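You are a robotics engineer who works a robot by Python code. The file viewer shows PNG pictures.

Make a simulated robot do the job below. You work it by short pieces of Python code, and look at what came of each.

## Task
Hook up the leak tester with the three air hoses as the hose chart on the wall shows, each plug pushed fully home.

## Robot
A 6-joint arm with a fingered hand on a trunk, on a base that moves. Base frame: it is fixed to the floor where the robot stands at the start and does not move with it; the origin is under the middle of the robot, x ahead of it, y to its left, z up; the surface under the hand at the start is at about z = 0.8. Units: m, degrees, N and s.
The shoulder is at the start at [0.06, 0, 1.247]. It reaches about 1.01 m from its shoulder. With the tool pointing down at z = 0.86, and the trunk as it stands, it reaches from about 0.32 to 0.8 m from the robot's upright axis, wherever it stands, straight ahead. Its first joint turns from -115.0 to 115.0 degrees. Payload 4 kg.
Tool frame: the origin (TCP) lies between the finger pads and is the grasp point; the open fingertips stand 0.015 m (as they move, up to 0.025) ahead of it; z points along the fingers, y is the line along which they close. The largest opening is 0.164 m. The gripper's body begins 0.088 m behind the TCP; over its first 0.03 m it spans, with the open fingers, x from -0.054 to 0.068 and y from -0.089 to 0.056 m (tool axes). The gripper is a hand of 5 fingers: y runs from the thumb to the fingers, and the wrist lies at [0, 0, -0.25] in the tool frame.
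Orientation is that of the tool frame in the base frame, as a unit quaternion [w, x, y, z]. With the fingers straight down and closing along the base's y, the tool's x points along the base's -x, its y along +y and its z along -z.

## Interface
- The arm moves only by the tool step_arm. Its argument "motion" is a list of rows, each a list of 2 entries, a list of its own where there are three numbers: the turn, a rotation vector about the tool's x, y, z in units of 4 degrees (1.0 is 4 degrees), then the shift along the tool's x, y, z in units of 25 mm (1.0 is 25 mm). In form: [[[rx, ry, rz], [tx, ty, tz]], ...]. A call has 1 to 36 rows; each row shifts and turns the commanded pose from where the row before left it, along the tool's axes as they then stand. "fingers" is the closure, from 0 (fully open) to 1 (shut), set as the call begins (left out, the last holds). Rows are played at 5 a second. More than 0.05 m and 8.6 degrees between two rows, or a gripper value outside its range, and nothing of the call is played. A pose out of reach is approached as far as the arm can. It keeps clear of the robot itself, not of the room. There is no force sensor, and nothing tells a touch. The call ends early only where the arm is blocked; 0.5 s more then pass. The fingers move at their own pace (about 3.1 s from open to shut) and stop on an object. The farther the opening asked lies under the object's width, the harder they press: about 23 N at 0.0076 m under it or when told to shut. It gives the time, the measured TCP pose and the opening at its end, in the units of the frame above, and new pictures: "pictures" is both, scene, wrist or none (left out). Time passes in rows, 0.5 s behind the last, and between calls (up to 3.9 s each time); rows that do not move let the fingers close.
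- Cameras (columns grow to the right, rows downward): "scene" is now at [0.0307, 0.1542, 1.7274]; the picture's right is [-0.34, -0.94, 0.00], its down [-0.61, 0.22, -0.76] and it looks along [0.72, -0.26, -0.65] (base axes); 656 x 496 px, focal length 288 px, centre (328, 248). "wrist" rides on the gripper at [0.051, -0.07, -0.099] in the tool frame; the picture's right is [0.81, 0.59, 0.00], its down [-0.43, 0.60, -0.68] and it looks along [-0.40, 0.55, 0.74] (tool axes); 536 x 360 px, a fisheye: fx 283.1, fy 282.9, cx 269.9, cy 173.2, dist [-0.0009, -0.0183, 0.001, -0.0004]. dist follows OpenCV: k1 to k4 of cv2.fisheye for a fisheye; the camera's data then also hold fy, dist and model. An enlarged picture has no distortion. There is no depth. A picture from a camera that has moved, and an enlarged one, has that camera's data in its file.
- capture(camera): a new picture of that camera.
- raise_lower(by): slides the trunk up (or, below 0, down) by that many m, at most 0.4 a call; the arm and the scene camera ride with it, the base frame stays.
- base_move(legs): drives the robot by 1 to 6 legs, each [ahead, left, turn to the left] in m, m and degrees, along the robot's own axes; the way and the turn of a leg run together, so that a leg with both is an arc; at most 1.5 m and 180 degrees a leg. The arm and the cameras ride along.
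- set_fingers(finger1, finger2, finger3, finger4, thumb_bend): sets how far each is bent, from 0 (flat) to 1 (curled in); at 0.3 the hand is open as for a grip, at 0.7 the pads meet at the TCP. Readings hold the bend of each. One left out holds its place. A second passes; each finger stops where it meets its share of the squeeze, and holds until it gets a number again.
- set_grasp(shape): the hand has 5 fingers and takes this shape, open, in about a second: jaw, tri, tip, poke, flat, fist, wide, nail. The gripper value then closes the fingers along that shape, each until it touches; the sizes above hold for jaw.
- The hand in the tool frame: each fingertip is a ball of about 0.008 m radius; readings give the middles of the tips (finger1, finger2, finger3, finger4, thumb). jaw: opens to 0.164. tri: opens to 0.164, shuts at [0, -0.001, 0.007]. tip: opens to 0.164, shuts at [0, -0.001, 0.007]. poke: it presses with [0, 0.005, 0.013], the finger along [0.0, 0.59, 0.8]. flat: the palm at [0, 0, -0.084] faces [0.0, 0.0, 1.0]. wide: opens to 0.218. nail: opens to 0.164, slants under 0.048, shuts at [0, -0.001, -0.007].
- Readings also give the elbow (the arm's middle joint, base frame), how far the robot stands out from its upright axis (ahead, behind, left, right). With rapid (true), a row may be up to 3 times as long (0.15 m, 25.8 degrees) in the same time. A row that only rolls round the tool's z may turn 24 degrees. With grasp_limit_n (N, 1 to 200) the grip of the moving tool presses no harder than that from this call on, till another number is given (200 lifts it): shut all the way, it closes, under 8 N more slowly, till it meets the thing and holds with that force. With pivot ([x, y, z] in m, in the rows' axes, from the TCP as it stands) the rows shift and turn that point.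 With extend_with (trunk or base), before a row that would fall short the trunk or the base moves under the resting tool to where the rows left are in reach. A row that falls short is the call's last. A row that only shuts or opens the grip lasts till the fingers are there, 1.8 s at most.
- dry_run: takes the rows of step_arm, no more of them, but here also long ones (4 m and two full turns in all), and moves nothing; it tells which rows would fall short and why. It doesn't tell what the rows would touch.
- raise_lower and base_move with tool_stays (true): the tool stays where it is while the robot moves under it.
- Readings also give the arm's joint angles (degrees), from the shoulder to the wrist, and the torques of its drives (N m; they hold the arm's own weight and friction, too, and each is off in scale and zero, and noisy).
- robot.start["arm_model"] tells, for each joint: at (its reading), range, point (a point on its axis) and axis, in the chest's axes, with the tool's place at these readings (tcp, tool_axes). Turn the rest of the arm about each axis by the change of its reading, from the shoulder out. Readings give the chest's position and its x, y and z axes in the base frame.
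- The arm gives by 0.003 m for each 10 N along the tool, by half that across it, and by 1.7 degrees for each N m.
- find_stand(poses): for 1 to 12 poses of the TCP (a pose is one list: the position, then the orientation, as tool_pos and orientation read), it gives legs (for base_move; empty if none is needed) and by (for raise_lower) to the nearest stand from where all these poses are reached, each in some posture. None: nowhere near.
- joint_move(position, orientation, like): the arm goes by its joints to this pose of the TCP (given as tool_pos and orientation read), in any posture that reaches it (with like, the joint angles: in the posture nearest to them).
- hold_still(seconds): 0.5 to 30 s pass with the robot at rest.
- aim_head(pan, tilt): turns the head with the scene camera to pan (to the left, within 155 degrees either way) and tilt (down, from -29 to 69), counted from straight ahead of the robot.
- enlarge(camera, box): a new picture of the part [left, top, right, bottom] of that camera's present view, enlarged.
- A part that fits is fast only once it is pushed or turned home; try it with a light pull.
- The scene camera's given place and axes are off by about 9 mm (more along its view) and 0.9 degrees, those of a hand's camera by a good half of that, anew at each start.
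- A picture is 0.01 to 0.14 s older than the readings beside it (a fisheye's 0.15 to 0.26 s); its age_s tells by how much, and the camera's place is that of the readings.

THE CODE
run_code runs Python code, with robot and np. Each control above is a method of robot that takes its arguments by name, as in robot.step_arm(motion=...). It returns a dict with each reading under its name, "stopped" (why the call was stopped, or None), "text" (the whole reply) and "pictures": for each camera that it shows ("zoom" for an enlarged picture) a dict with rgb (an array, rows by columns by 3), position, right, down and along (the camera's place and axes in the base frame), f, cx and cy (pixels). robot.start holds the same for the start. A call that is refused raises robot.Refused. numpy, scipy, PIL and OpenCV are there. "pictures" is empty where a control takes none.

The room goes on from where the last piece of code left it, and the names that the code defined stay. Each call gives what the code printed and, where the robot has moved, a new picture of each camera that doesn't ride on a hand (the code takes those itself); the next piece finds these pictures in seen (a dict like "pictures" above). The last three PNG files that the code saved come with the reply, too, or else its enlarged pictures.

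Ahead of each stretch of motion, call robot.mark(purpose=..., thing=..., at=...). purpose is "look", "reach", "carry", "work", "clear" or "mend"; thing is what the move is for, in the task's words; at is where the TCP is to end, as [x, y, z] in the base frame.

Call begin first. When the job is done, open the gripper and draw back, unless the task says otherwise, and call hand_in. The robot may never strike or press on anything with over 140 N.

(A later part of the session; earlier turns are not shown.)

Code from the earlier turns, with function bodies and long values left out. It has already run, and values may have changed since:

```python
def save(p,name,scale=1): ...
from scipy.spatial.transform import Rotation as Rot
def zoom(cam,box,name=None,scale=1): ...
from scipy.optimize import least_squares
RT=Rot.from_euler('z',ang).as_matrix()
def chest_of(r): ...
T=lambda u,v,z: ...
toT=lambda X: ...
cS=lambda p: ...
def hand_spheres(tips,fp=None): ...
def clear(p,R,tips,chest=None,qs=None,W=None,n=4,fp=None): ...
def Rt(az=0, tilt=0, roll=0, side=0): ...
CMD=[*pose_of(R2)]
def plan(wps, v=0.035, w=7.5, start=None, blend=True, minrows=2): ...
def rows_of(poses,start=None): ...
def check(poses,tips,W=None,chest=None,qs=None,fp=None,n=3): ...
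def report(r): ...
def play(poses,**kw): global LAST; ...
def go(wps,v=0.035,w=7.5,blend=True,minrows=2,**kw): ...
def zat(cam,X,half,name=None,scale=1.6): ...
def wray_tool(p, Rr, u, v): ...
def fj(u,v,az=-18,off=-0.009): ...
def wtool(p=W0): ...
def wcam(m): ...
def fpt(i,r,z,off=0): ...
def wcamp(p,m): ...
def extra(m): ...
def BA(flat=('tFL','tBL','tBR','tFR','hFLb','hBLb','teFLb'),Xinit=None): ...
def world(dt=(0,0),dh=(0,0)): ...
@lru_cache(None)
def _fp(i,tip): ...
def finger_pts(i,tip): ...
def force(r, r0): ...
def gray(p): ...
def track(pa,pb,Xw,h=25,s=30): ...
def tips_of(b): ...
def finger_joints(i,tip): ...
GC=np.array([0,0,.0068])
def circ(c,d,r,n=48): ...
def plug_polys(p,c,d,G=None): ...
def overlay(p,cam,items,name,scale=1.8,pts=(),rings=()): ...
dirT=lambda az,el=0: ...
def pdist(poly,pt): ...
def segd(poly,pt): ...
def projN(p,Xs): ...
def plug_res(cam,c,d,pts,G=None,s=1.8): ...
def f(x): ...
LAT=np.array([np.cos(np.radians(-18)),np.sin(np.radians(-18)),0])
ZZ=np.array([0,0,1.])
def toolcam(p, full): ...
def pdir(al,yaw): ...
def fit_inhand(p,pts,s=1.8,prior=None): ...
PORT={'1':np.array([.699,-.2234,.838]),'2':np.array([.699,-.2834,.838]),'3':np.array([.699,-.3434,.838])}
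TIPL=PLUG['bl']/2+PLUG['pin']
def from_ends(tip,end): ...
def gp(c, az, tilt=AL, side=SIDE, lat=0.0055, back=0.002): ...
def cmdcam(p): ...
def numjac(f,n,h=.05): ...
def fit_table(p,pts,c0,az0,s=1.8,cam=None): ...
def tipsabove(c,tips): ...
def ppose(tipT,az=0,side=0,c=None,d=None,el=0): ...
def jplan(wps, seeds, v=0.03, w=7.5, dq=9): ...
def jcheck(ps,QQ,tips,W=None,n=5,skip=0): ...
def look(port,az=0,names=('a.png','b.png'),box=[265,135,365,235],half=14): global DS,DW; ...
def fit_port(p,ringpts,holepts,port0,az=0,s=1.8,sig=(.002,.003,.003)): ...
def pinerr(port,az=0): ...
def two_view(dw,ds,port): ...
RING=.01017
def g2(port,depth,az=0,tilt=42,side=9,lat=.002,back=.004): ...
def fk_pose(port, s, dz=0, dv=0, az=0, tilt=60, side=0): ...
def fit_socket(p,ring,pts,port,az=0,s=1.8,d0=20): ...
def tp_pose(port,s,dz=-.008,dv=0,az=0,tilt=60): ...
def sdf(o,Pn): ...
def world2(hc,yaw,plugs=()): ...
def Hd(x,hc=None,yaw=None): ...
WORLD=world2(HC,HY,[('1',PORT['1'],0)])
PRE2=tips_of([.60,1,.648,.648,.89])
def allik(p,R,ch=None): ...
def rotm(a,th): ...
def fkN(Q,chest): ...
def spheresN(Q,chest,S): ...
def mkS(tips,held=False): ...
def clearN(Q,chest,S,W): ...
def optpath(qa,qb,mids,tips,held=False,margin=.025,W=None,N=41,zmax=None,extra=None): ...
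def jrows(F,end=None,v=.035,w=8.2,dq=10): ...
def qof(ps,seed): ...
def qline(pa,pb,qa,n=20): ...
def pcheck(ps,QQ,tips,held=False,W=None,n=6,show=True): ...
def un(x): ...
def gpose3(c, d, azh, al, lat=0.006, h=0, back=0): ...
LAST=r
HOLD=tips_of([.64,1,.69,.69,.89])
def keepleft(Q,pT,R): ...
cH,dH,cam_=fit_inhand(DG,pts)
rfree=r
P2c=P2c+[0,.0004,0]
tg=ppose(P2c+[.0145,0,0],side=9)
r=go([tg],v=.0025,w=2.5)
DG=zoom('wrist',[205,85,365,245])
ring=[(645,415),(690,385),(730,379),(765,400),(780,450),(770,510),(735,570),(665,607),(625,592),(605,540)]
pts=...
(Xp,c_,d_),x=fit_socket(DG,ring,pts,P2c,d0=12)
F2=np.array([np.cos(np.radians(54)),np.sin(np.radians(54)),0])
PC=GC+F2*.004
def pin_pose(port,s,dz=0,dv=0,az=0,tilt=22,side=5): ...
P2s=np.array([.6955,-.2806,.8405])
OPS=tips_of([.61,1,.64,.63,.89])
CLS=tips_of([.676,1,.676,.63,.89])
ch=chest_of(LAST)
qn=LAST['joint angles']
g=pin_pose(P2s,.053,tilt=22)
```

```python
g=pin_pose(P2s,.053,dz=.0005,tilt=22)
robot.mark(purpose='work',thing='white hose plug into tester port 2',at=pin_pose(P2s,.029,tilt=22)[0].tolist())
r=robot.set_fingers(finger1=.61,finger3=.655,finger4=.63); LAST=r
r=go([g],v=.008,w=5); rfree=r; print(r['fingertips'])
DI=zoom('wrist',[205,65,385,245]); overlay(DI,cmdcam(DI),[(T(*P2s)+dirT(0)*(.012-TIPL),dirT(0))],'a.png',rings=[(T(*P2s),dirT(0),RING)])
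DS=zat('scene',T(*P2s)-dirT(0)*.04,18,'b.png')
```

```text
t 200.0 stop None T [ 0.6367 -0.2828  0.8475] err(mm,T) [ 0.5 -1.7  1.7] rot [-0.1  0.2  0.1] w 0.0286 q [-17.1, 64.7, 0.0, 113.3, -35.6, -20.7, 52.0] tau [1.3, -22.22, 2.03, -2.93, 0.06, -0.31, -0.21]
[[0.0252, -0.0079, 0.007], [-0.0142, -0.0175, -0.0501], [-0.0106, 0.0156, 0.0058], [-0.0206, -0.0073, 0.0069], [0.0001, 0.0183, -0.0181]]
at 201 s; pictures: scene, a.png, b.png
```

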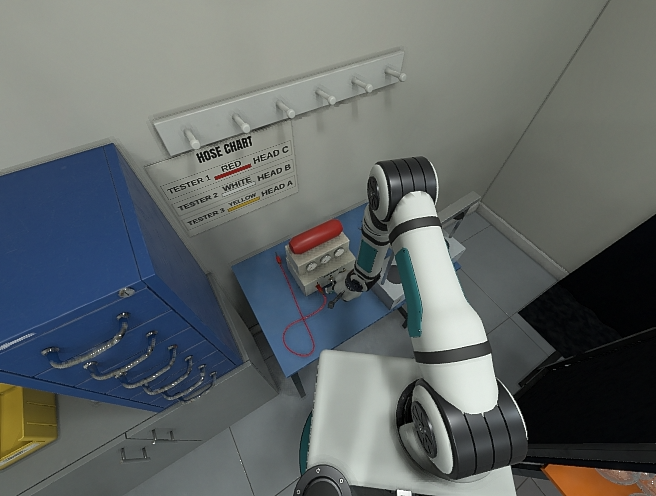

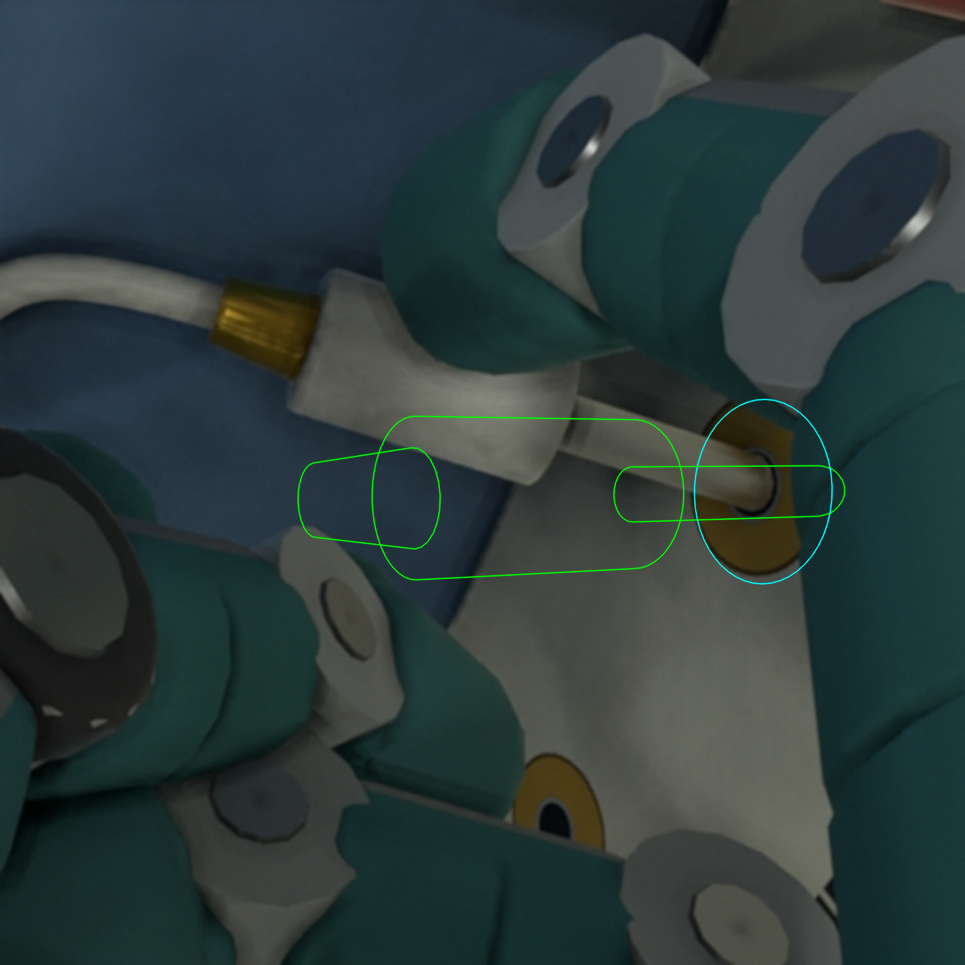

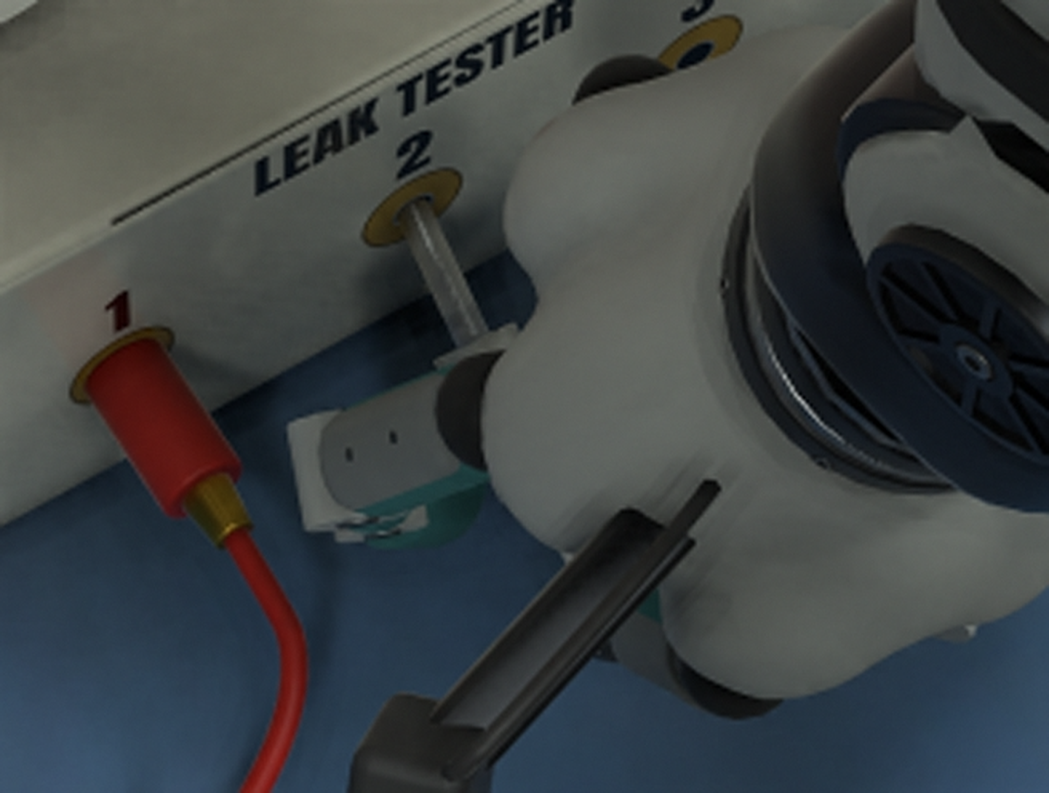

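```python
ring=[(705,430),(728,402),(703,520),(722,558),(760,574),(790,558),(800,540)]
pts=dict(bar=[(335,268),(327,285),(384,285),(579,375),(570,420),(548,462),(527,484),(400,443),(292,410),(290,395)],fer=[(232,279),(280,288),(318,297),(213,342),(255,362),(292,378)],pin=[(582,396),(660,420),(745,452),(562,452),(650,480),(735,505)])
cam=cmdcam(DI)
def un(x):
    Xp=T(*(P2s+x[:3]/1000)); d=dirT(x[4],x[5]); return Xp,Xp+d*(x[3]/1000-TIPL),d
def f(x):
    Xp,c,d=un(x); poly=projN(cam,circ(Xp,dirT(0),RING,72))
    return np.r_[[segd(poly,(np.array(pt)+.5)/1.8-.5) for pt in ring],plug_res(cam,c,d,pts,s=1.8),x[:3]/1.5,x[4:]/20]
sol=least_squares(f,[0,0,0,5,0,15],jac=numjac(f,6),loss='soft_l1'); J=sol.jac
print(sol.x.round(1),np.sqrt(np.diag(np.linalg.inv(J.T@J))).round(1),np.abs(sol.fun).max())
Xp,cP,dP=un(sol.x); print(toT(Xp),toT(cP))
overlay(DI,cam,[(cP,dP)],'a.png',rings=[(Xp,dirT(0),RING)])
overlay(DS,cS(DS),[(cP+T(*PORT['2'])-Xp,dP)],'b.png',scale=1.6,rings=[(T(*PORT['2']),dirT(0),RING)])
W1=robot.capture(camera='wrist')['pictures']['wrist']; save(W1,'w.png',1.8)
```

```text
[ 1.3 -0.3 -2.2  4.8 -3.1 25.4] [1.  0.7 0.9 0.5 0.8 1.5] 4.4195718247090285
[ 0.6968 -0.2809  0.8383] [ 0.6618 -0.2791  0.8217]
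at 201 s; pictures: a.png, b.png, w.png
```

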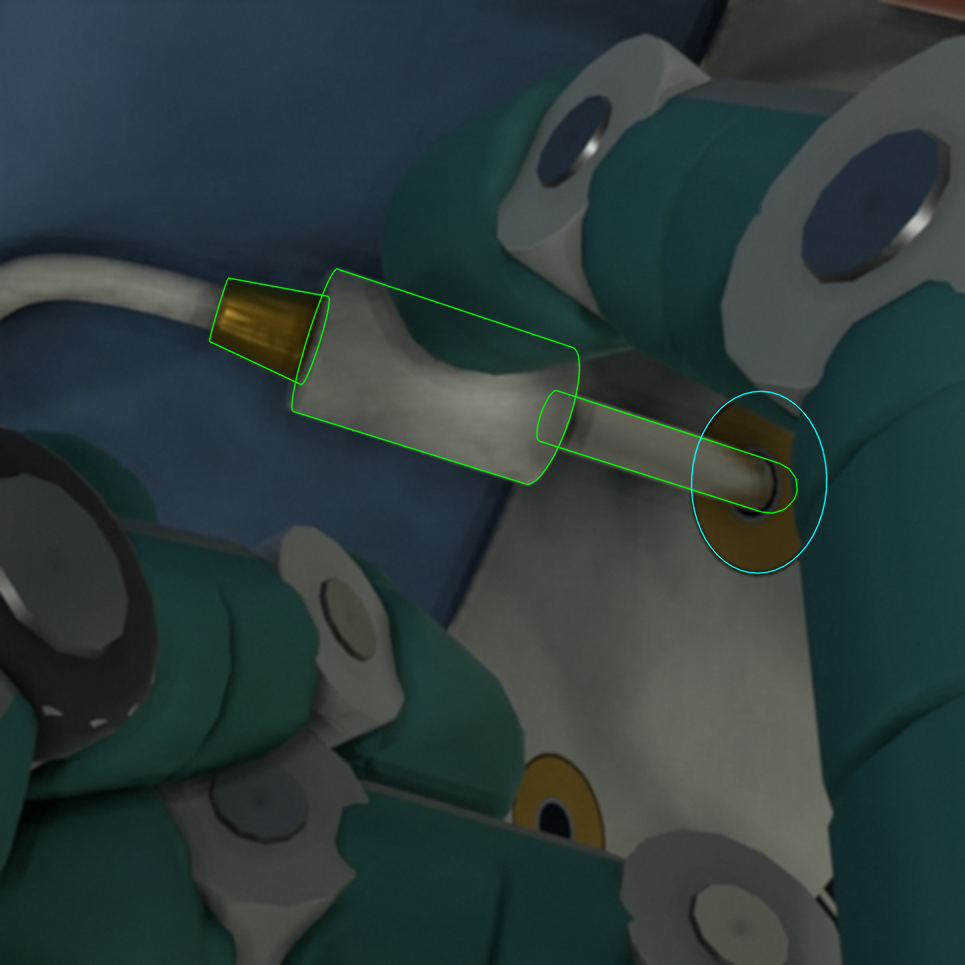

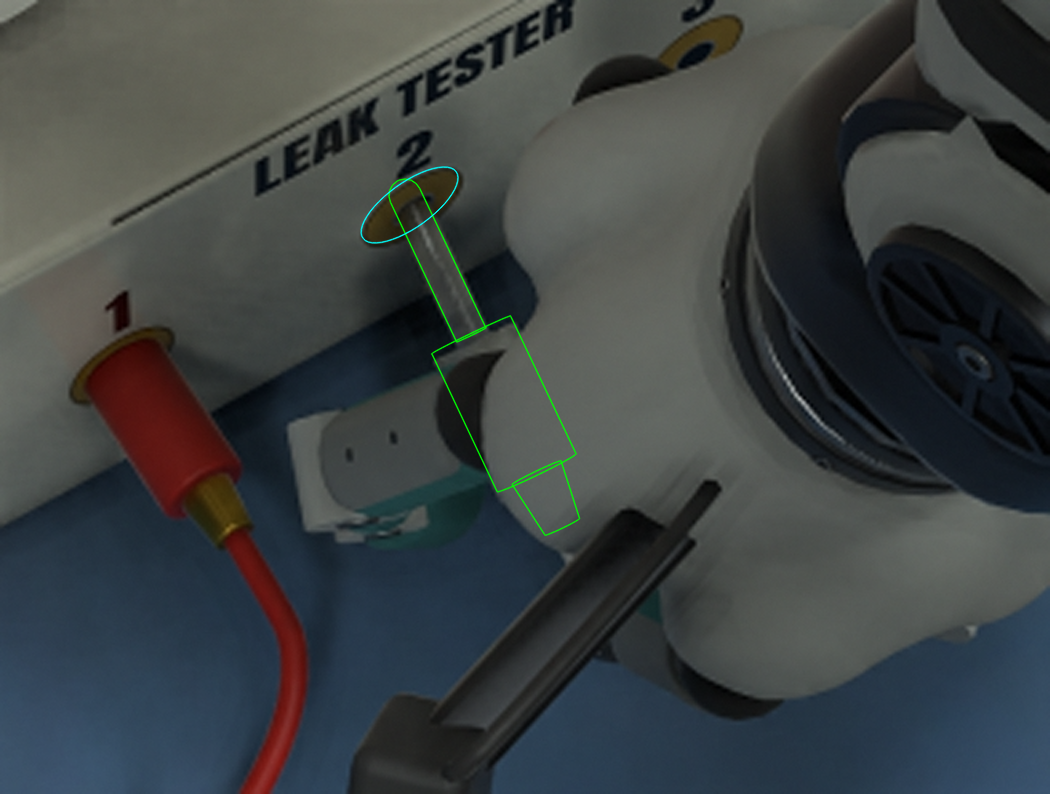

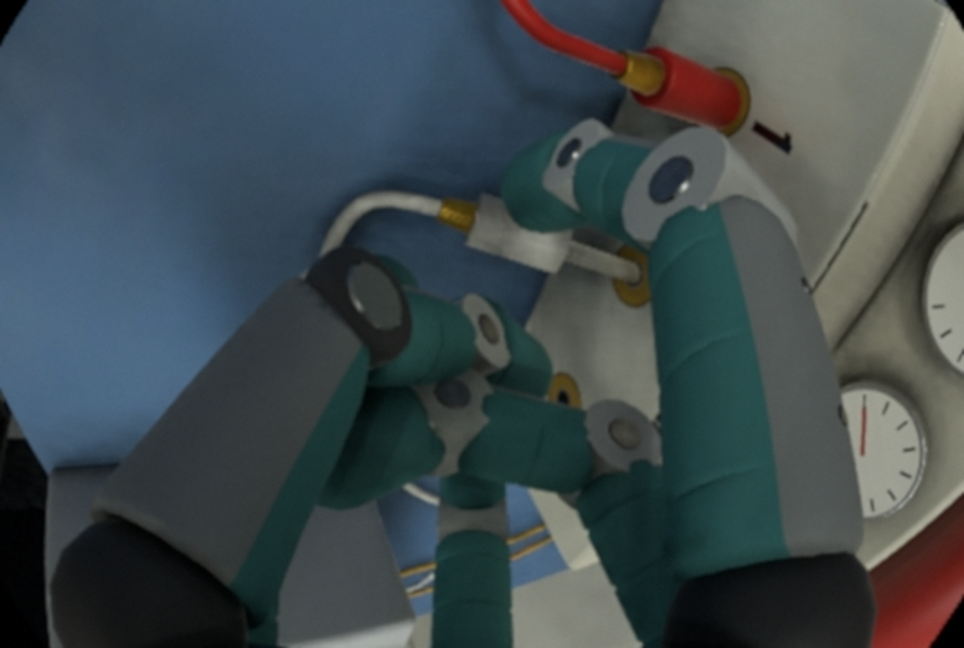

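```python
P2s=toT(Xp); azp,elp=sol.x[4],sol.x[5]; dep=sol.x[3]/1000
def arc_pose(port,rad,el,azp=0,az=0,tilt=12,side=7,dz=0):
    R=Rt(az=az,tilt=tilt,side=side,roll=126); return (T(*port)-dirT(azp,el)*rad+[0,0,dz]-R@PC,R)
rad0=.0645-dep
g=arc_pose(P2s,rad0,elp,azp,dz=.0005); OPS=tips_of([.61,1,.61,.65,.89])
print(clear(*g,OPS,chest_of(LAST),LAST['joint angles'],n=4)); print([toT(g[0]+g[1]@np.array(t)).round(4) for t in OPS])
robot.mark(purpose='mend',thing='white hose plug sagging in tester port 2',at=g[0].tolist())
r=robot.set_fingers(finger3=.61,finger4=.65); LAST=r
r=go([g],v=.007,w=3); print(force(r,rfree),r['fingertips'])
DI=zoom('wrist',[205,65,385,245]); overlay(DI,cmdcam(DI),[(cP,dP)],'a.png',rings=[(Xp,dirT(0),RING)])
```

```text
(array([-18.3751,  68.7958,   0.    , 103.9145, -79.681 , -10.6488,
        97.7682]), np.float64(1.3143777085492166e-07), [('f4/table', 0), ('f1/redhose', 3), ('f3/table', 4), ('f1/plug1', 8)])
[array([ 0.6472, -0.2524,  0.8177]), array([ 0.6055, -0.2843,  0.864 ]), array([ 0.6472, -0.304 ,  0.8113]), array([ 0.6241, -0.2886,  0.8083]), array([ 0.6441, -0.2909,  0.8457])]
t 203.5 stop None T [ 0.6379 -0.2806  0.8204] err(mm,T) [ 0.3 -1.8  1.3] rot [-0.1 -0.1 -0.1] w 0.028 q [-18.2, 68.3, 0.0, 104.6, -77.0, -10.7, 95.0] tau [0.67, -22.34, 2.01, -2.77, 0.15, -0.17, -0.24]
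[-0.1  0.1 -0.1] [[0.0252, -0.0079, 0.007], [-0.0135, -0.0174, -0.0513], [-0.0147, 0.0228, 0.0053], [-0.0167, -0.0057, 0.0068], [0.0002, 0.0176, -0.0166]]
at 204 s; pictures: scene, a.png
```

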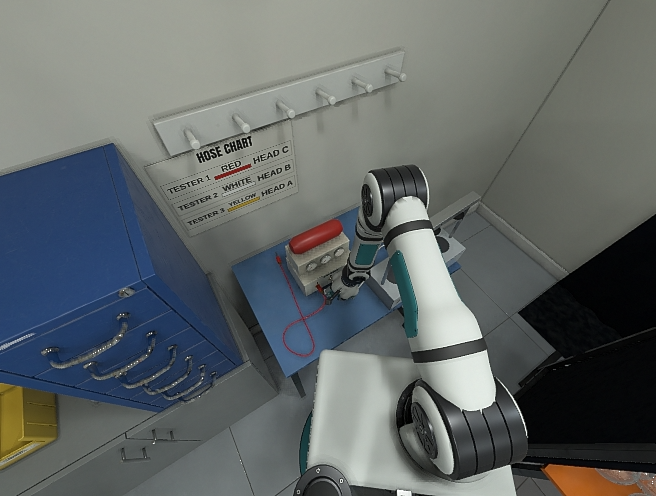

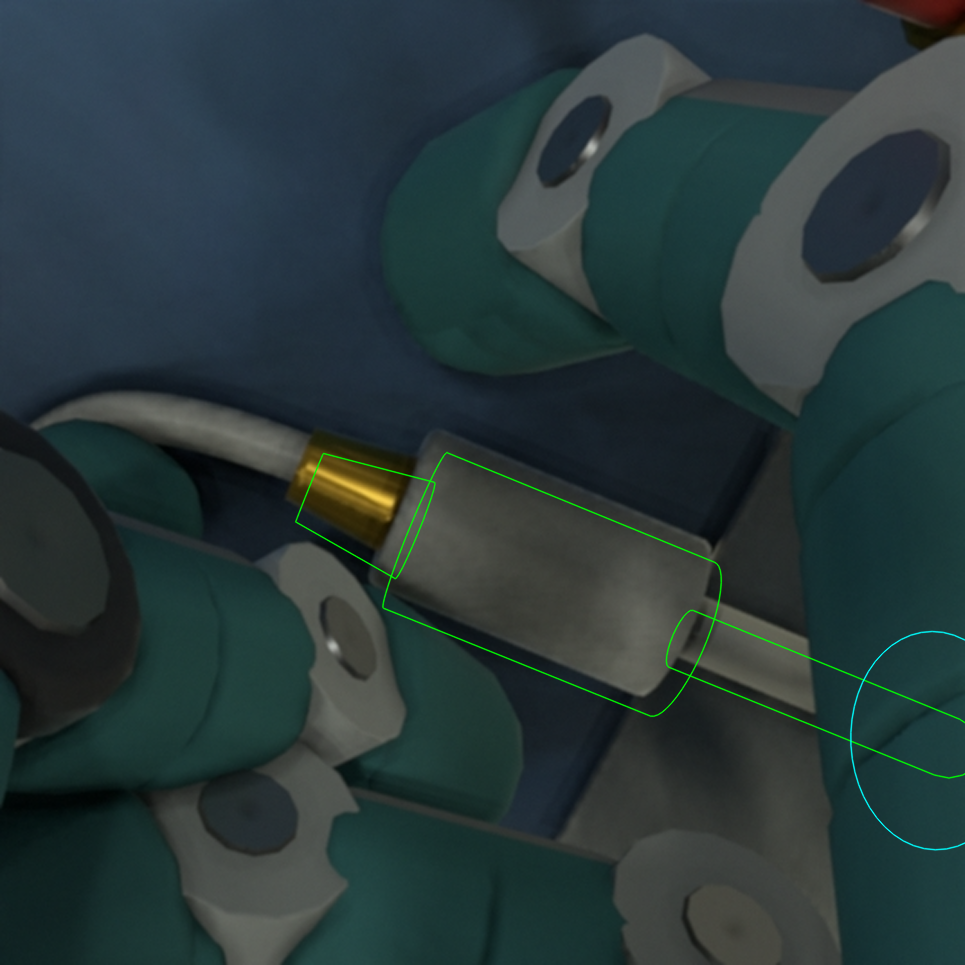

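```python
pts=dict(bar=[(440,429),(425,445),(500,455),(600,497),(708,543),(713,570),(690,635),(660,683),(642,696),(520,646),(400,596),(372,580),(376,560)],fer=[(320,431),(370,443),(415,456),(288,497),(330,523),(372,546)],pin=[(712,599),(760,618),(805,638),(688,665),(750,689),(812,713)])
def fit_free(p,pts,c0,az0,el0,s=1.8,cam=None):
    cam=cam or cmdcam(p); un=lambda x:(c0+T(*x[:3])/1000,dirT(x[3],x[4])); f=lambda x:np.array(plug_res(cam,*un(x),pts,s=s))
    sol=least_squares(f,[0,0,0,az0,el0],jac=numjac(f,5),loss='soft_l1'); J=sol.jac
    print('du,dv,dz,az,el',sol.x.round(1),'sd',np.sqrt(np.diag(np.linalg.inv(J.T@J))).round(1),'maxres',np.abs(sol.fun).max().round(1)); return un(sol.x)
c_,d_=fit_free(DI,pts,cP,azp,elp); overlay(DI,cmdcam(DI),[(c_,d_)],'a.png')
pc=CMD[0]+CMD[1]@PC; fer=c_-d_*(.0134+.0075); print('ferrule - pinch',toT(fer-pc).round(4)*1000,'tip',toT(c_+d_*TIPL))
```

```text
du,dv,dz,az,el [-1.6  2.  -0.6 -3.8 25.4] sd [0.3 0.3 0.4 0.9 1.5] maxres 2.9
ferrule - pinch [-1.6  2.2 -1.1] tip [ 0.6995 -0.2797  0.8399]
at 204 s; pictures: a.png
```

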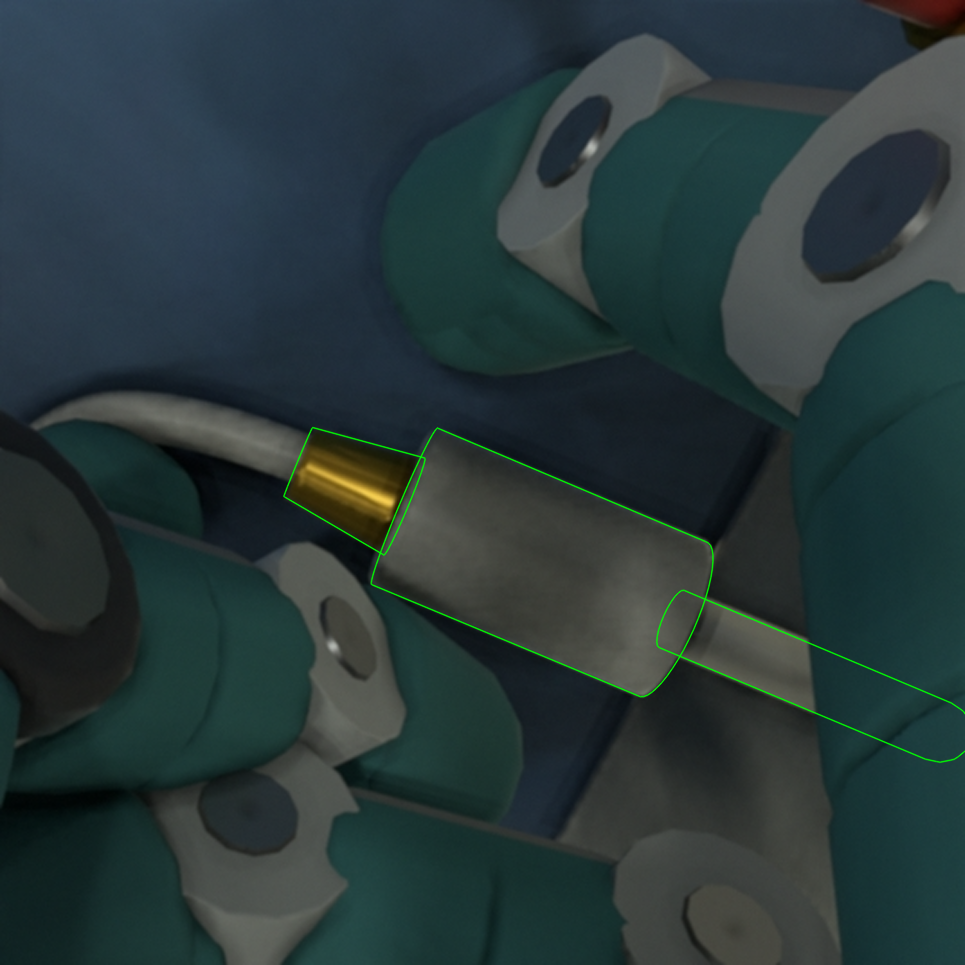

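```python
r=go([(CMD[0]+T(-.0014,.0016,-.0012),CMD[1])],v=.005); print(force(r,rfree))
r=robot.set_fingers(finger1=.688,finger3=.688); LAST=r; print(r['bend'],r['fingertips'],force(r,rfree))
DI=zoom('wrist',[205,65,385,245]); overlay(DI,cmdcam(DI),[(c_,d_)],'a.png',pts=[CMD[0]+CMD[1]@PC])
```

```text
t 204.7 stop None T [ 0.6366 -0.2778  0.8192] err(mm,T) [ 0.4 -0.6  1.3] rot [-0.3  0.1  0.2] w 0.029 q [-18.4, 68.4, 0.0, 104.6, -77.7, -10.4, 95.5] tau [1.22, -21.18, 2.01, -2.92, 0.08, -0.18, -0.2]
[ 0.6 -0.1 -3. ]
[0.67, 1.0, 0.68, 0.66, 0.87] [[0.0117, -0.0038, 0.0078], [-0.0135, -0.0174, -0.0513], [-0.0064, 0.0095, 0.0074], [-0.0162, -0.0049, 0.0061], [0.0002, 0.0184, -0.0194]] [ 0.   0.2 -1.2]
at 206 s; pictures: scene, a.png
```

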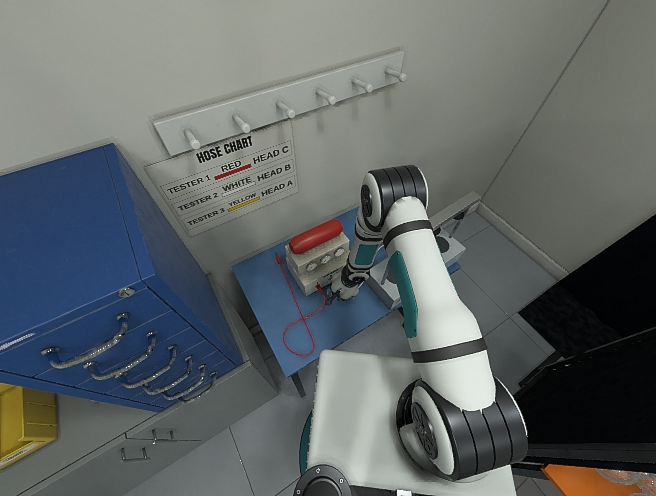

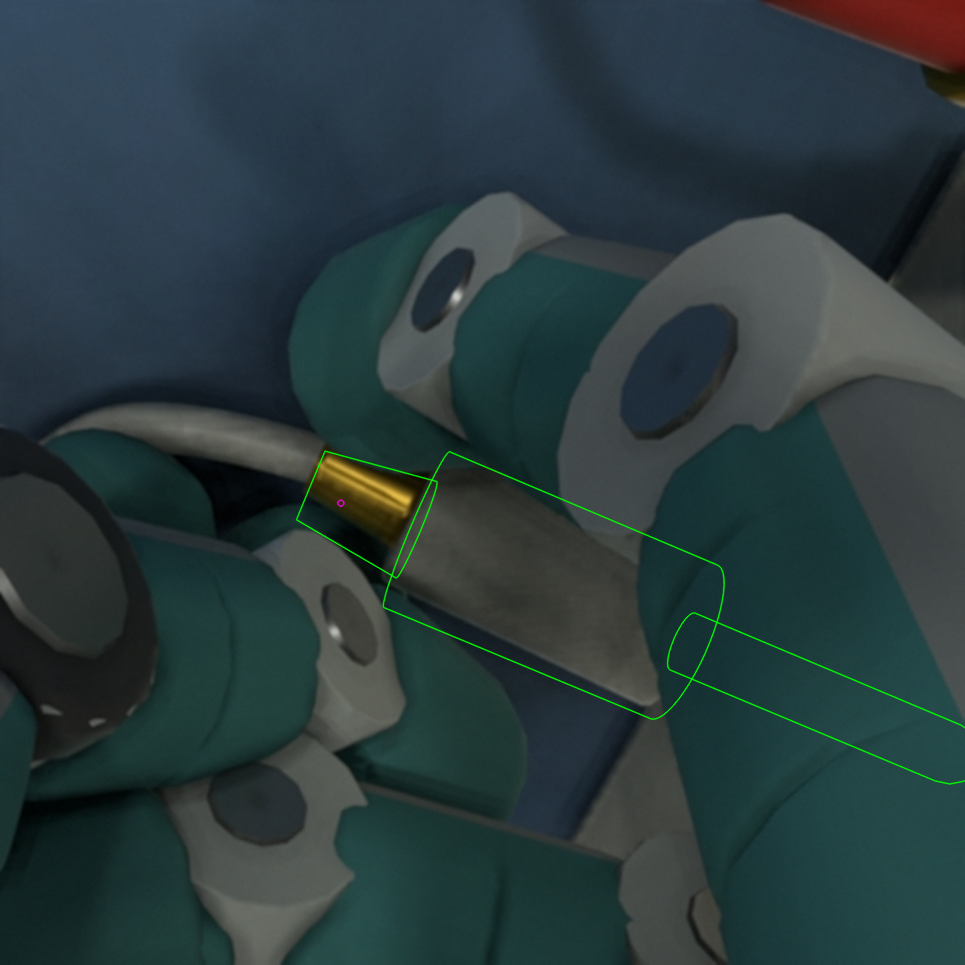

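```python
P2s=np.array([.6953,-.2795,.8385])
pc=toT(CMD[0]+CMD[1]@PC); v=P2s-pc; rad0=np.linalg.norm(v); el0=np.degrees(np.arcsin(v[2]/rad0)); az0=np.degrees(np.arctan2(v[1],v[0])); print(pc,rad0,el0,az0)
wps=[arc_pose(P2s,rad0-.0045*s**1.5,el0*(1-s),az0*(1-s),tilt=12) for s in np.linspace(.2,1,5)]
robot.mark(purpose='work',thing='white hose plug into tester port 2',at=pin_pose(P2s,.03,tilt=12,side=7)[0].tolist())
r=go(wps,v=.004,blend=False); print(force(r,rfree),r['fingertips'])
DI=zoom('wrist',[205,65,385,245]); overlay(DI,cmdcam(DI),[(T(*P2s)+dirT(0)*(.009-TIPL),dirT(0))],'a.png',rings=[(T(*P2s),dirT(0),RING)])
DS=zat('scene',T(*P2s)-dirT(0)*.04,18); overlay(DS,cS(DS),[(T(*PORT['2'])+dirT(0)*(.009-TIPL),dirT(0))],'b.png',scale=1.6)
```

```text
[ 0.6416 -0.2765  0.8121] 0.059967733266677134 26.138363627092954 -3.2346475268535095
t 208.1 stop None T [ 0.6356 -0.282   0.8456] err(mm,T) [ 1.1 -1.8  1.3] rot [-0.3 -0.   0.1] w 0.02 q [-18.0, 64.2, 0.0, 107.8, -83.2, -10.4, 100.8] tau [1.08, -23.06, 1.97, -3.7, 0.13, -0.01, -0.25]
[ 1.  -1.1 -0.2] [[0.0117, -0.0038, 0.0078], [-0.0135, -0.0174, -0.0513], [-0.0064, 0.0095, 0.0074], [-0.0167, -0.006, 0.0069], [-0.001, 0.0172, -0.018]]
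at 208 s; pictures: scene, a.png, b.png
```

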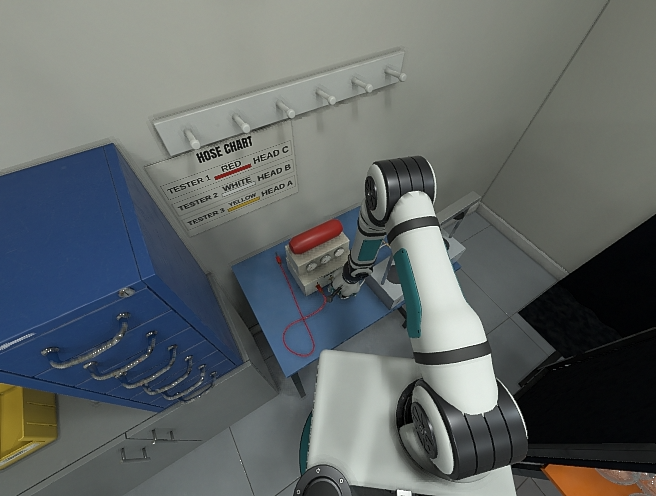

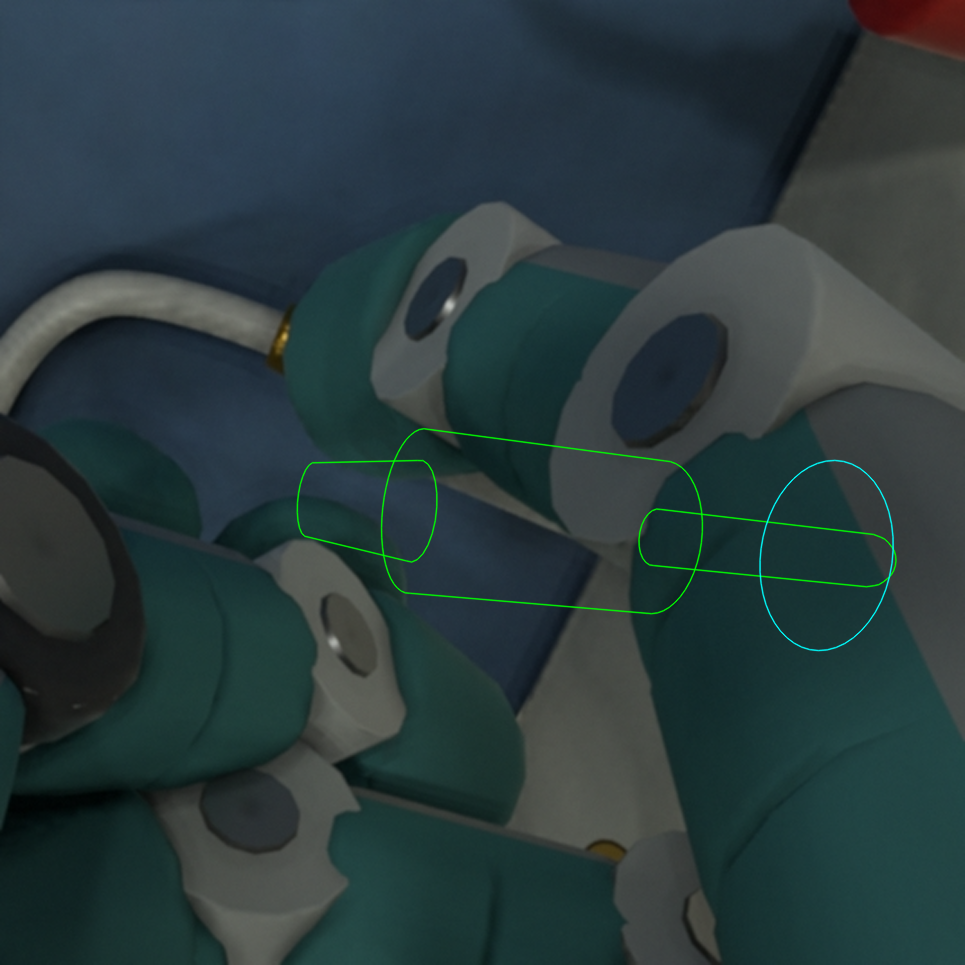

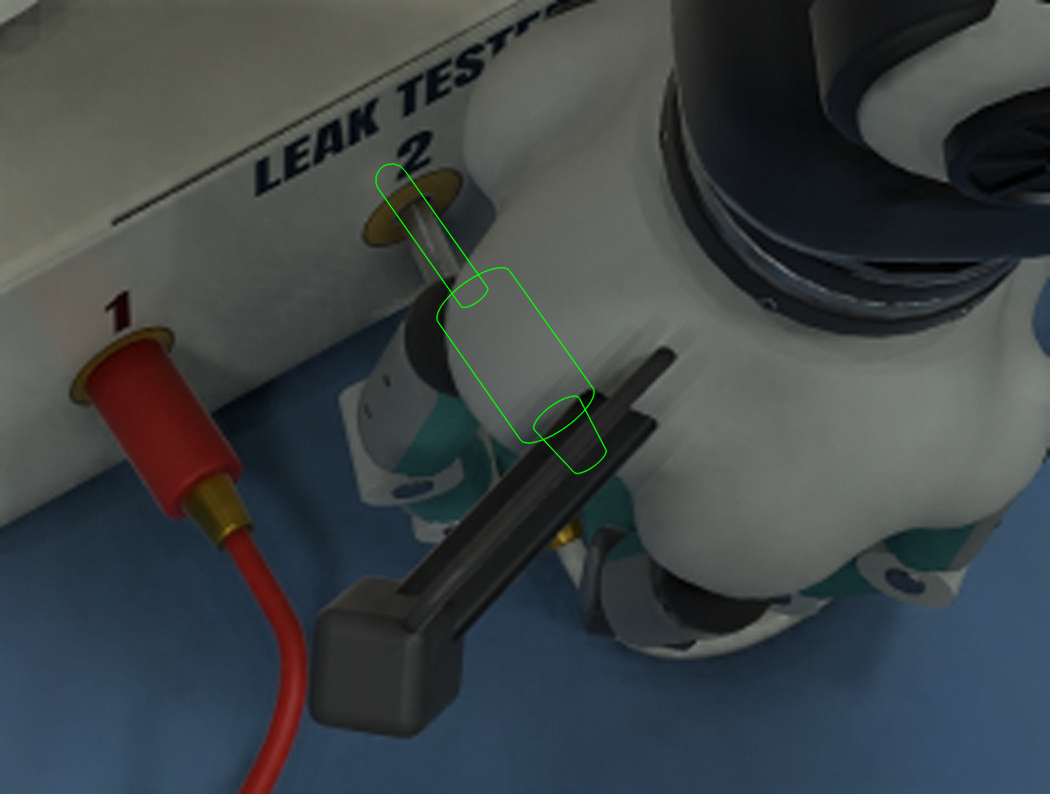

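```python
cP,dP=c_,d_
def g3(c,d,al,side=7,lat=.0075,back=.003,h=0):
    dT=toT(d); az=np.degrees(np.arctan2(dT[1],dT[0])); el=np.degrees(np.arcsin(dT[2]))
    R=RT@Rot.from_euler('z',az,degrees=True).as_matrix()@Rot.from_euler('y',-el,degrees=True).as_matrix()@RT.T@Rt(az=0,tilt=al,side=side,roll=108)
    return (c-d*back-R@(GC+LAT*lat+ZZ*h),R)
ch=chest_of(LAST); qn=LAST['joint angles']
for al in(15,20,25):
    g=g3(cP,dP,al); q,e,c=clear(*g,PRE2,ch,qn,n=4); print(al,q.round(0),c)
for al in(15,20,25,30,35):
    g=g3(T(*P2s)+dirT(0)*(.0302-TIPL+.003),dirT(0),al); q,e,c=clear(*g,HOLD,ch,qn,n=4); print('home',al,q.round(0),c)
```

```text
15 [-14.  75.   0. 112. -27. -47.  23.] [('f4/table', 3), ('f1/redhose', 4), ('f1/plug1', 11), ('f1/table', 15)]
20 [-13.  78.   0. 111. -26. -54.  21.] [('f4/table', 2), ('f1/redhose', 4), ('f1/plug1', 12), ('f1/table', 15)]
25 [-12.  81.   0. 111. -26. -61.  20.] [('f4/table', 1), ('f1/redhose', 3), ('f1/plug1', 13), ('f5/table', 14)]
home 15 [-19.  67.   0. 101. -91. -11.  92.] [('f2/tlow', -5), ('f3/tlow', -4), ('f5/tlow', 3), ('f1/tlow', 9)]
home 20 [-18.  67.   0. 104. -60. -15.  61.] [('f3/tlow', 0), ('f2/tlow', 0), ('f5/tlow', 7), ('f1/tlow', 9)]
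home 25 [-17.  67.   0. 106. -45. -21.  44.] [('f3/tlow', 2), ('f2/tlow', 4), ('f1/tlow', 9), ('f5/tlow', 10)]
home 30 [-16.  68.   0. 108. -37. -28.  36.] [('f3/tlow', 3), ('f2/tlow', 9), ('f1/tlow', 9), ('f5/tlow', 13)]
home 35 [-15.  70.   0. 110. -33. -35.  30.] [('f3/tlow', 4), ('f1/tlow', 9), ('f2/tlow', 13), ('f4/tlow', 14)]
at 208 s; pictures: none, as the robot has not moved
```

```python
g=g3(cP,dP,22,back=.004,h=0); w=(g[0]+T(-.008,0,.016),g[1]@np.eye(3))
Wm=dict(WORLD); Wm['Wa']=('cap',toT(cP+dP*.008),toT(cP-dP*.008),.00775)
ps=plan([w,g],v=.006,w=5.5); check(ps,PRE2,W=Wm,n=5)
robot.mark(purpose='mend',thing='white hose plug sagging in tester port 2',at=g[0].tolist())
r=robot.set_fingers(finger1=.60,finger3=.648,finger4=.648); LAST=r
r=play(ps); print(force(r,rfree),r['fingertips'])
DG=zoom('wrist',[205,85,365,245]); overlay(DG,cmdcam(DG),[(cP,dP)],'a.png',rings=[(T(*P2s),dirT(0),RING)])
```

```text
13 rows, ikerr 0.0 qend [-13.  79.   0. 111. -26. -57.  20.] qmin [-18.  65.   0. 108. -75. -58.  20.] qmax [-12.  79.   0. 116. -26. -11.  92.] [('f4/table', (1, 12)), ('f1/redhose', (3, 12)), ('f1/Wa', (6, 11)), ('f4/Wa', (7, 10)), ('f3/Wa', (7, 12))]
t 212.4 stop None T [ 0.6507 -0.2877  0.8226] err(mm,T) [-0.8 -3.  -0.6] rot [-0.2  0.1 -0.3] w 0.0307 q [-12.4, 78.6, 0.0, 111.8, -26.1, -57.1, 20.1] tau [1.22, -21.72, 2.17, -0.58, 0.07, -0.82, -0.26]
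[-5.7  0.4  7. ] [[0.0273, -0.0087, 0.0068], [-0.0135, -0.0174, -0.0513], [-0.012, 0.0169, 0.006], [-0.0188, -0.0066, 0.0069], [0.0001, 0.0182, -0.0188]]
at 212 s; pictures: scene, a.png
```

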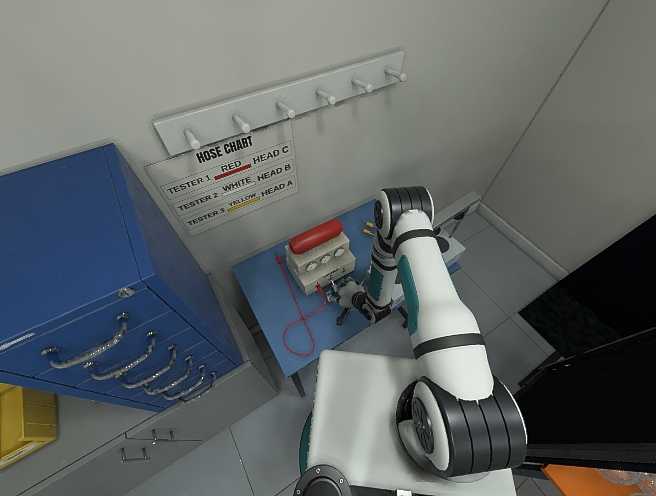

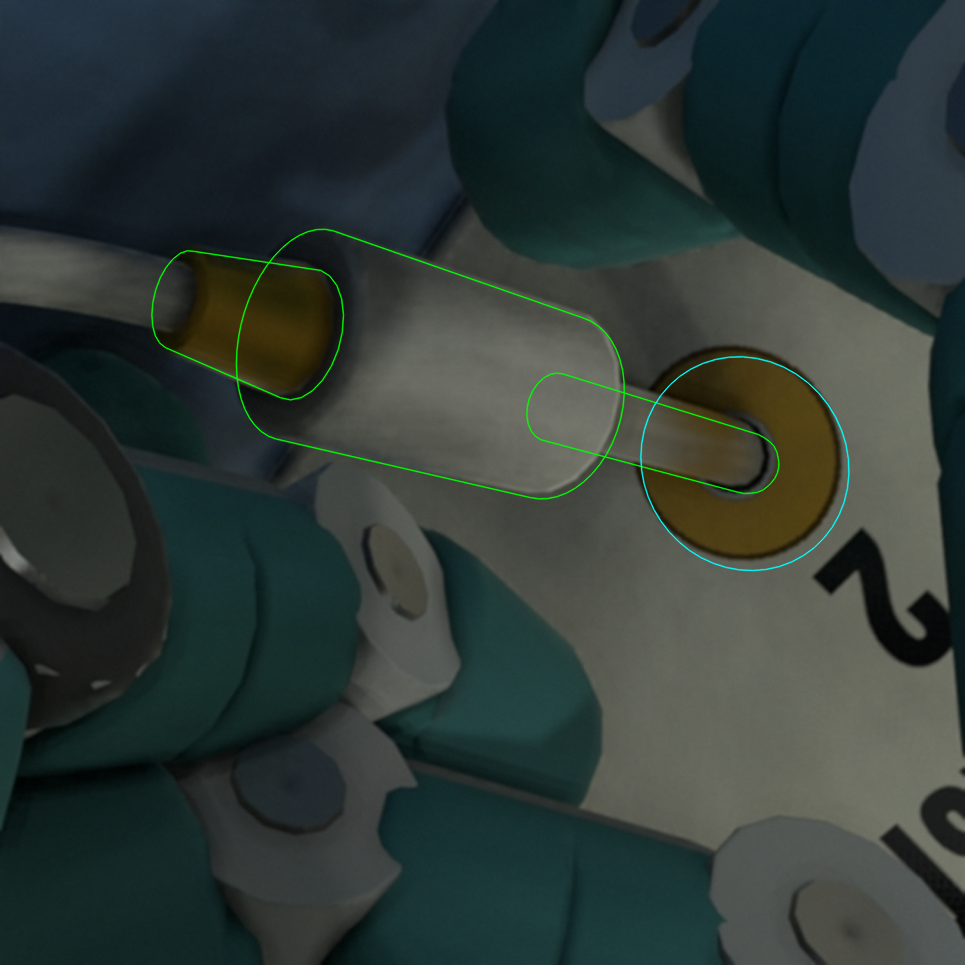

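```python
pts=dict(bar=[(322,230),(450,268),(588,320),(620,370),(612,440),(575,482),(535,495),(400,466),(270,434),(240,385)],fer=[(192,251),(255,260),(310,269),(170,347),(230,375),(280,396)],pin=[(630,385),(690,403),(740,421),(610,455),(670,472),(725,486)])
c_,d_,cam_=fit_inhand(DG,pts)
r=robot.set_fingers(finger1=.650,finger3=.70,finger4=.70); print(r['bend'],r['fingertips'])
r=robot.hold_still(seconds=.7); LAST=r; print(r['bend'],r['fingertips'])
DG=zoom('wrist',[205,85,365,245]); overlay(DG,cam_,[(c_,d_)],'a.png')
```

```text
fwd,left,out(mm),alpha,yaw [ 3.6  7.8  1.3 24.4 -1.4] sd [0.4 0.5 0.8 1.2 0.9] maxres 3.5
[0.64, 1.0, 0.68, 0.67, 0.87] [[0.0182, -0.0058, 0.0068], [-0.0135, -0.0174, -0.0513], [-0.0063, 0.0082, 0.0083], [-0.0108, -0.0049, 0.0079], [0.0001, 0.0182, -0.0188]]
[0.65, 1.0, 0.68, 0.67, 0.88] [[0.0182, -0.0058, 0.0068], [-0.0135, -0.0174, -0.0513], [-0.0066, 0.0075, 0.0077], [-0.0108, -0.0049, 0.0079], [0.0001, 0.0182, -0.0188]]
at 214 s; pictures: scene, a.png
```

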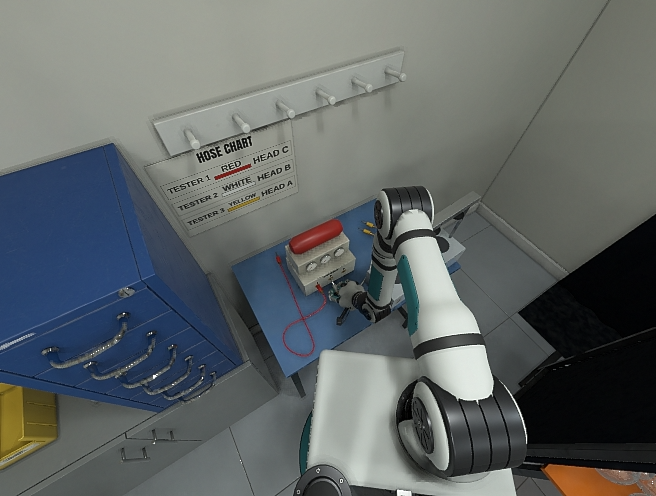

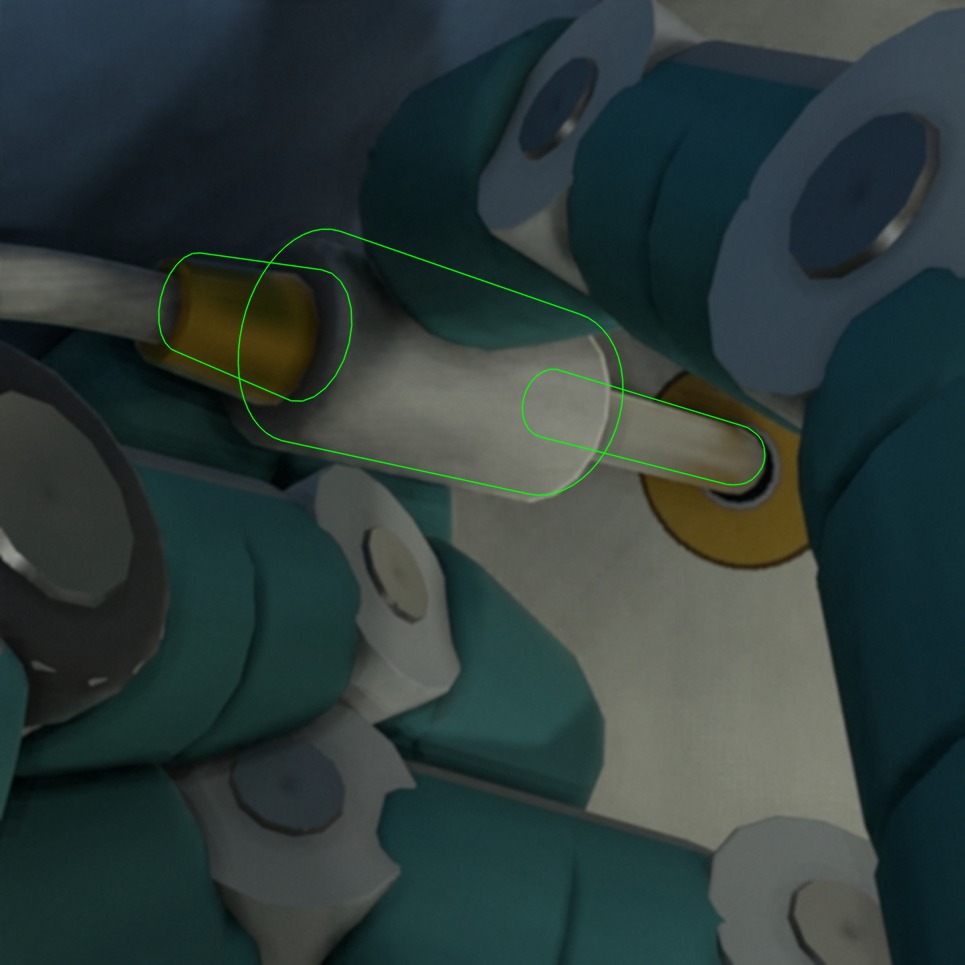

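```python
pts=dict(bar=[(592,335),(610,385),(600,445),(565,487),(530,502),(460,490),(380,472),(262,445),(236,410)],fer=[(178,258),(240,265),(295,273),(150,361),(205,382),(255,403)],pin=[(615,390),(680,408),(740,426),(764,452),(735,491),(660,475),(600,460)])
cH,dH,cam_=fit_inhand(DG,pts,prior={2:(1.,1.)})
P2w=fit_port(DG,[(660,390),(682,372),(641,475),(660,520),(700,556),(750,569),(805,551)],[(770,443),(779,470),(765,498),(738,508),(708,492)],P2s,sig=(.002,.002,.002)); print(P2w); pinerr(P2w)
overlay(DG,cmdcam(DG),[(CMD[0]+CMD[1]@cH,CMD[1]@dH)],'a.png',rings=[(T(*P2w),dirT(0),RING)])
```

```text
fwd,left,out(mm),alpha,yaw [ 2.1  7.6 -0.3 23.4 -0. ] sd [0.4 0.4 0.7 0.4 0.3] maxres 6.2
port offset mm [ 0.6 -0.4 -0.3] res [-0.9 -0.2  0.7  0.9  0.7  0.2 -0.1  0.9 -0.1 -0.3 -1.2 -0.7]
[ 0.6959 -0.2799  0.8382]
tip - port (along,left,up) mm [1.6 0.4 0.8] plug yaw,pitch [-3.4 23.4]
at 214 s; pictures: a.png
```

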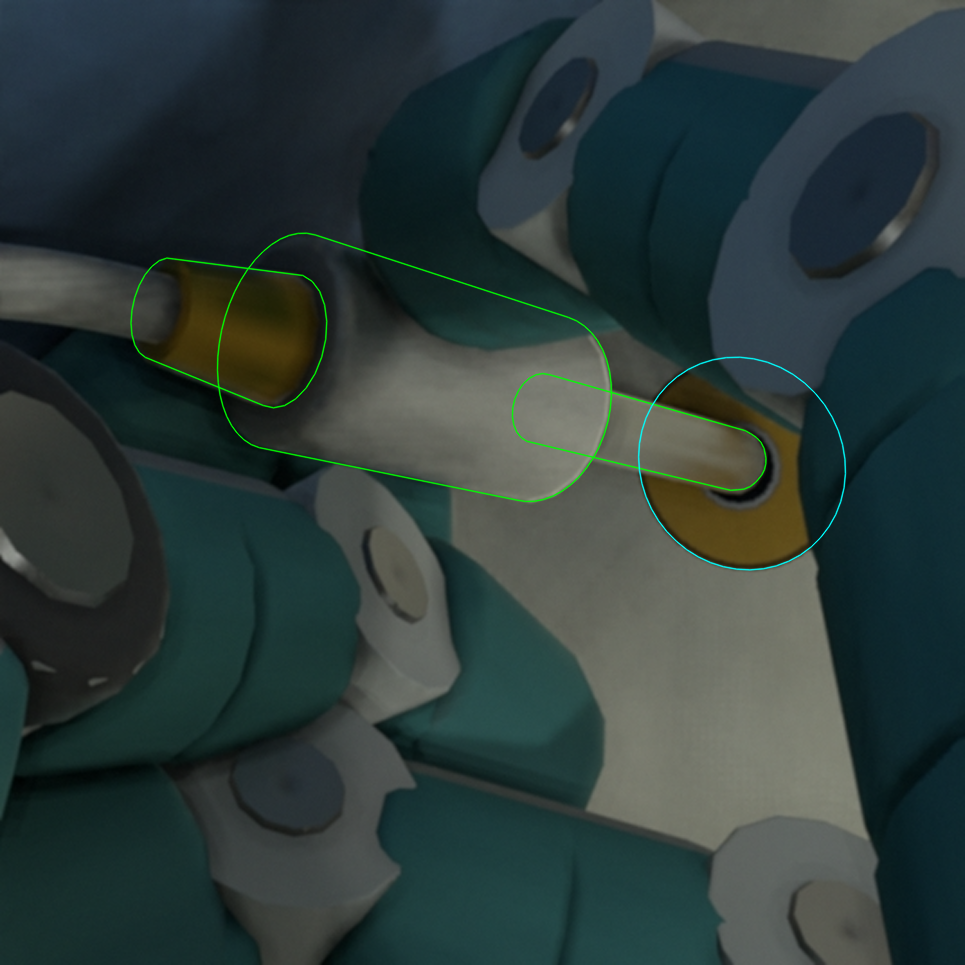

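```python
P2s=P2w+[0,.0002,.0003]
wps=[]
for s in np.linspace(.2,1,5):
    el=23.4*(1-s); az=-3.4*(1-s); dep=.0018+.0052*s**1.3
    wps.append(ppose(P2s+toT(dirT(az,el))*dep,az=az,side=7,el=el))
print([np.degrees(Rot.from_matrix(b[1]@a[1].T).magnitude()).round(1) for a,b in zip([CMD]+wps,wps)])
robot.mark(purpose='work',thing='white hose plug into tester port 2',at=ppose(P2s+[.03,0,0],side=7)[0].tolist())
r=go(wps,v=.004,w=3.5,blend=False); rfree=r; print(r['fingertips'])
DG=zoom('wrist',[205,85,365,245]); overlay(DG,cmdcam(DG),[(CMD[0]+CMD[1]@cH,CMD[1]@dH)],'a.png',rings=[(T(*P2s),dirT(0),RING)])
```

```text
[np.float64(5.4), np.float64(4.7), np.float64(4.7), np.float64(4.7), np.float64(4.7)]
t 216.4 stop None T [ 0.6546 -0.2897  0.8434] err(mm,T) [-0.2 -1.8  0.7] rot [-0.3  0.1  0. ] w 0.0239 q [-15.9, 66.2, 0.0, 109.7, -43.4, -21.2, 41.4] tau [1.51, -22.39, 2.15, -3.22, 0.09, -0.26, -0.23]
[[0.0173, -0.0065, 0.0067], [-0.0135, -0.0174, -0.0513], [-0.0066, 0.0075, 0.0077], [-0.0112, -0.005, 0.0097], [0.0, 0.0174, -0.0196]]
at 216 s; pictures: scene, a.png
```

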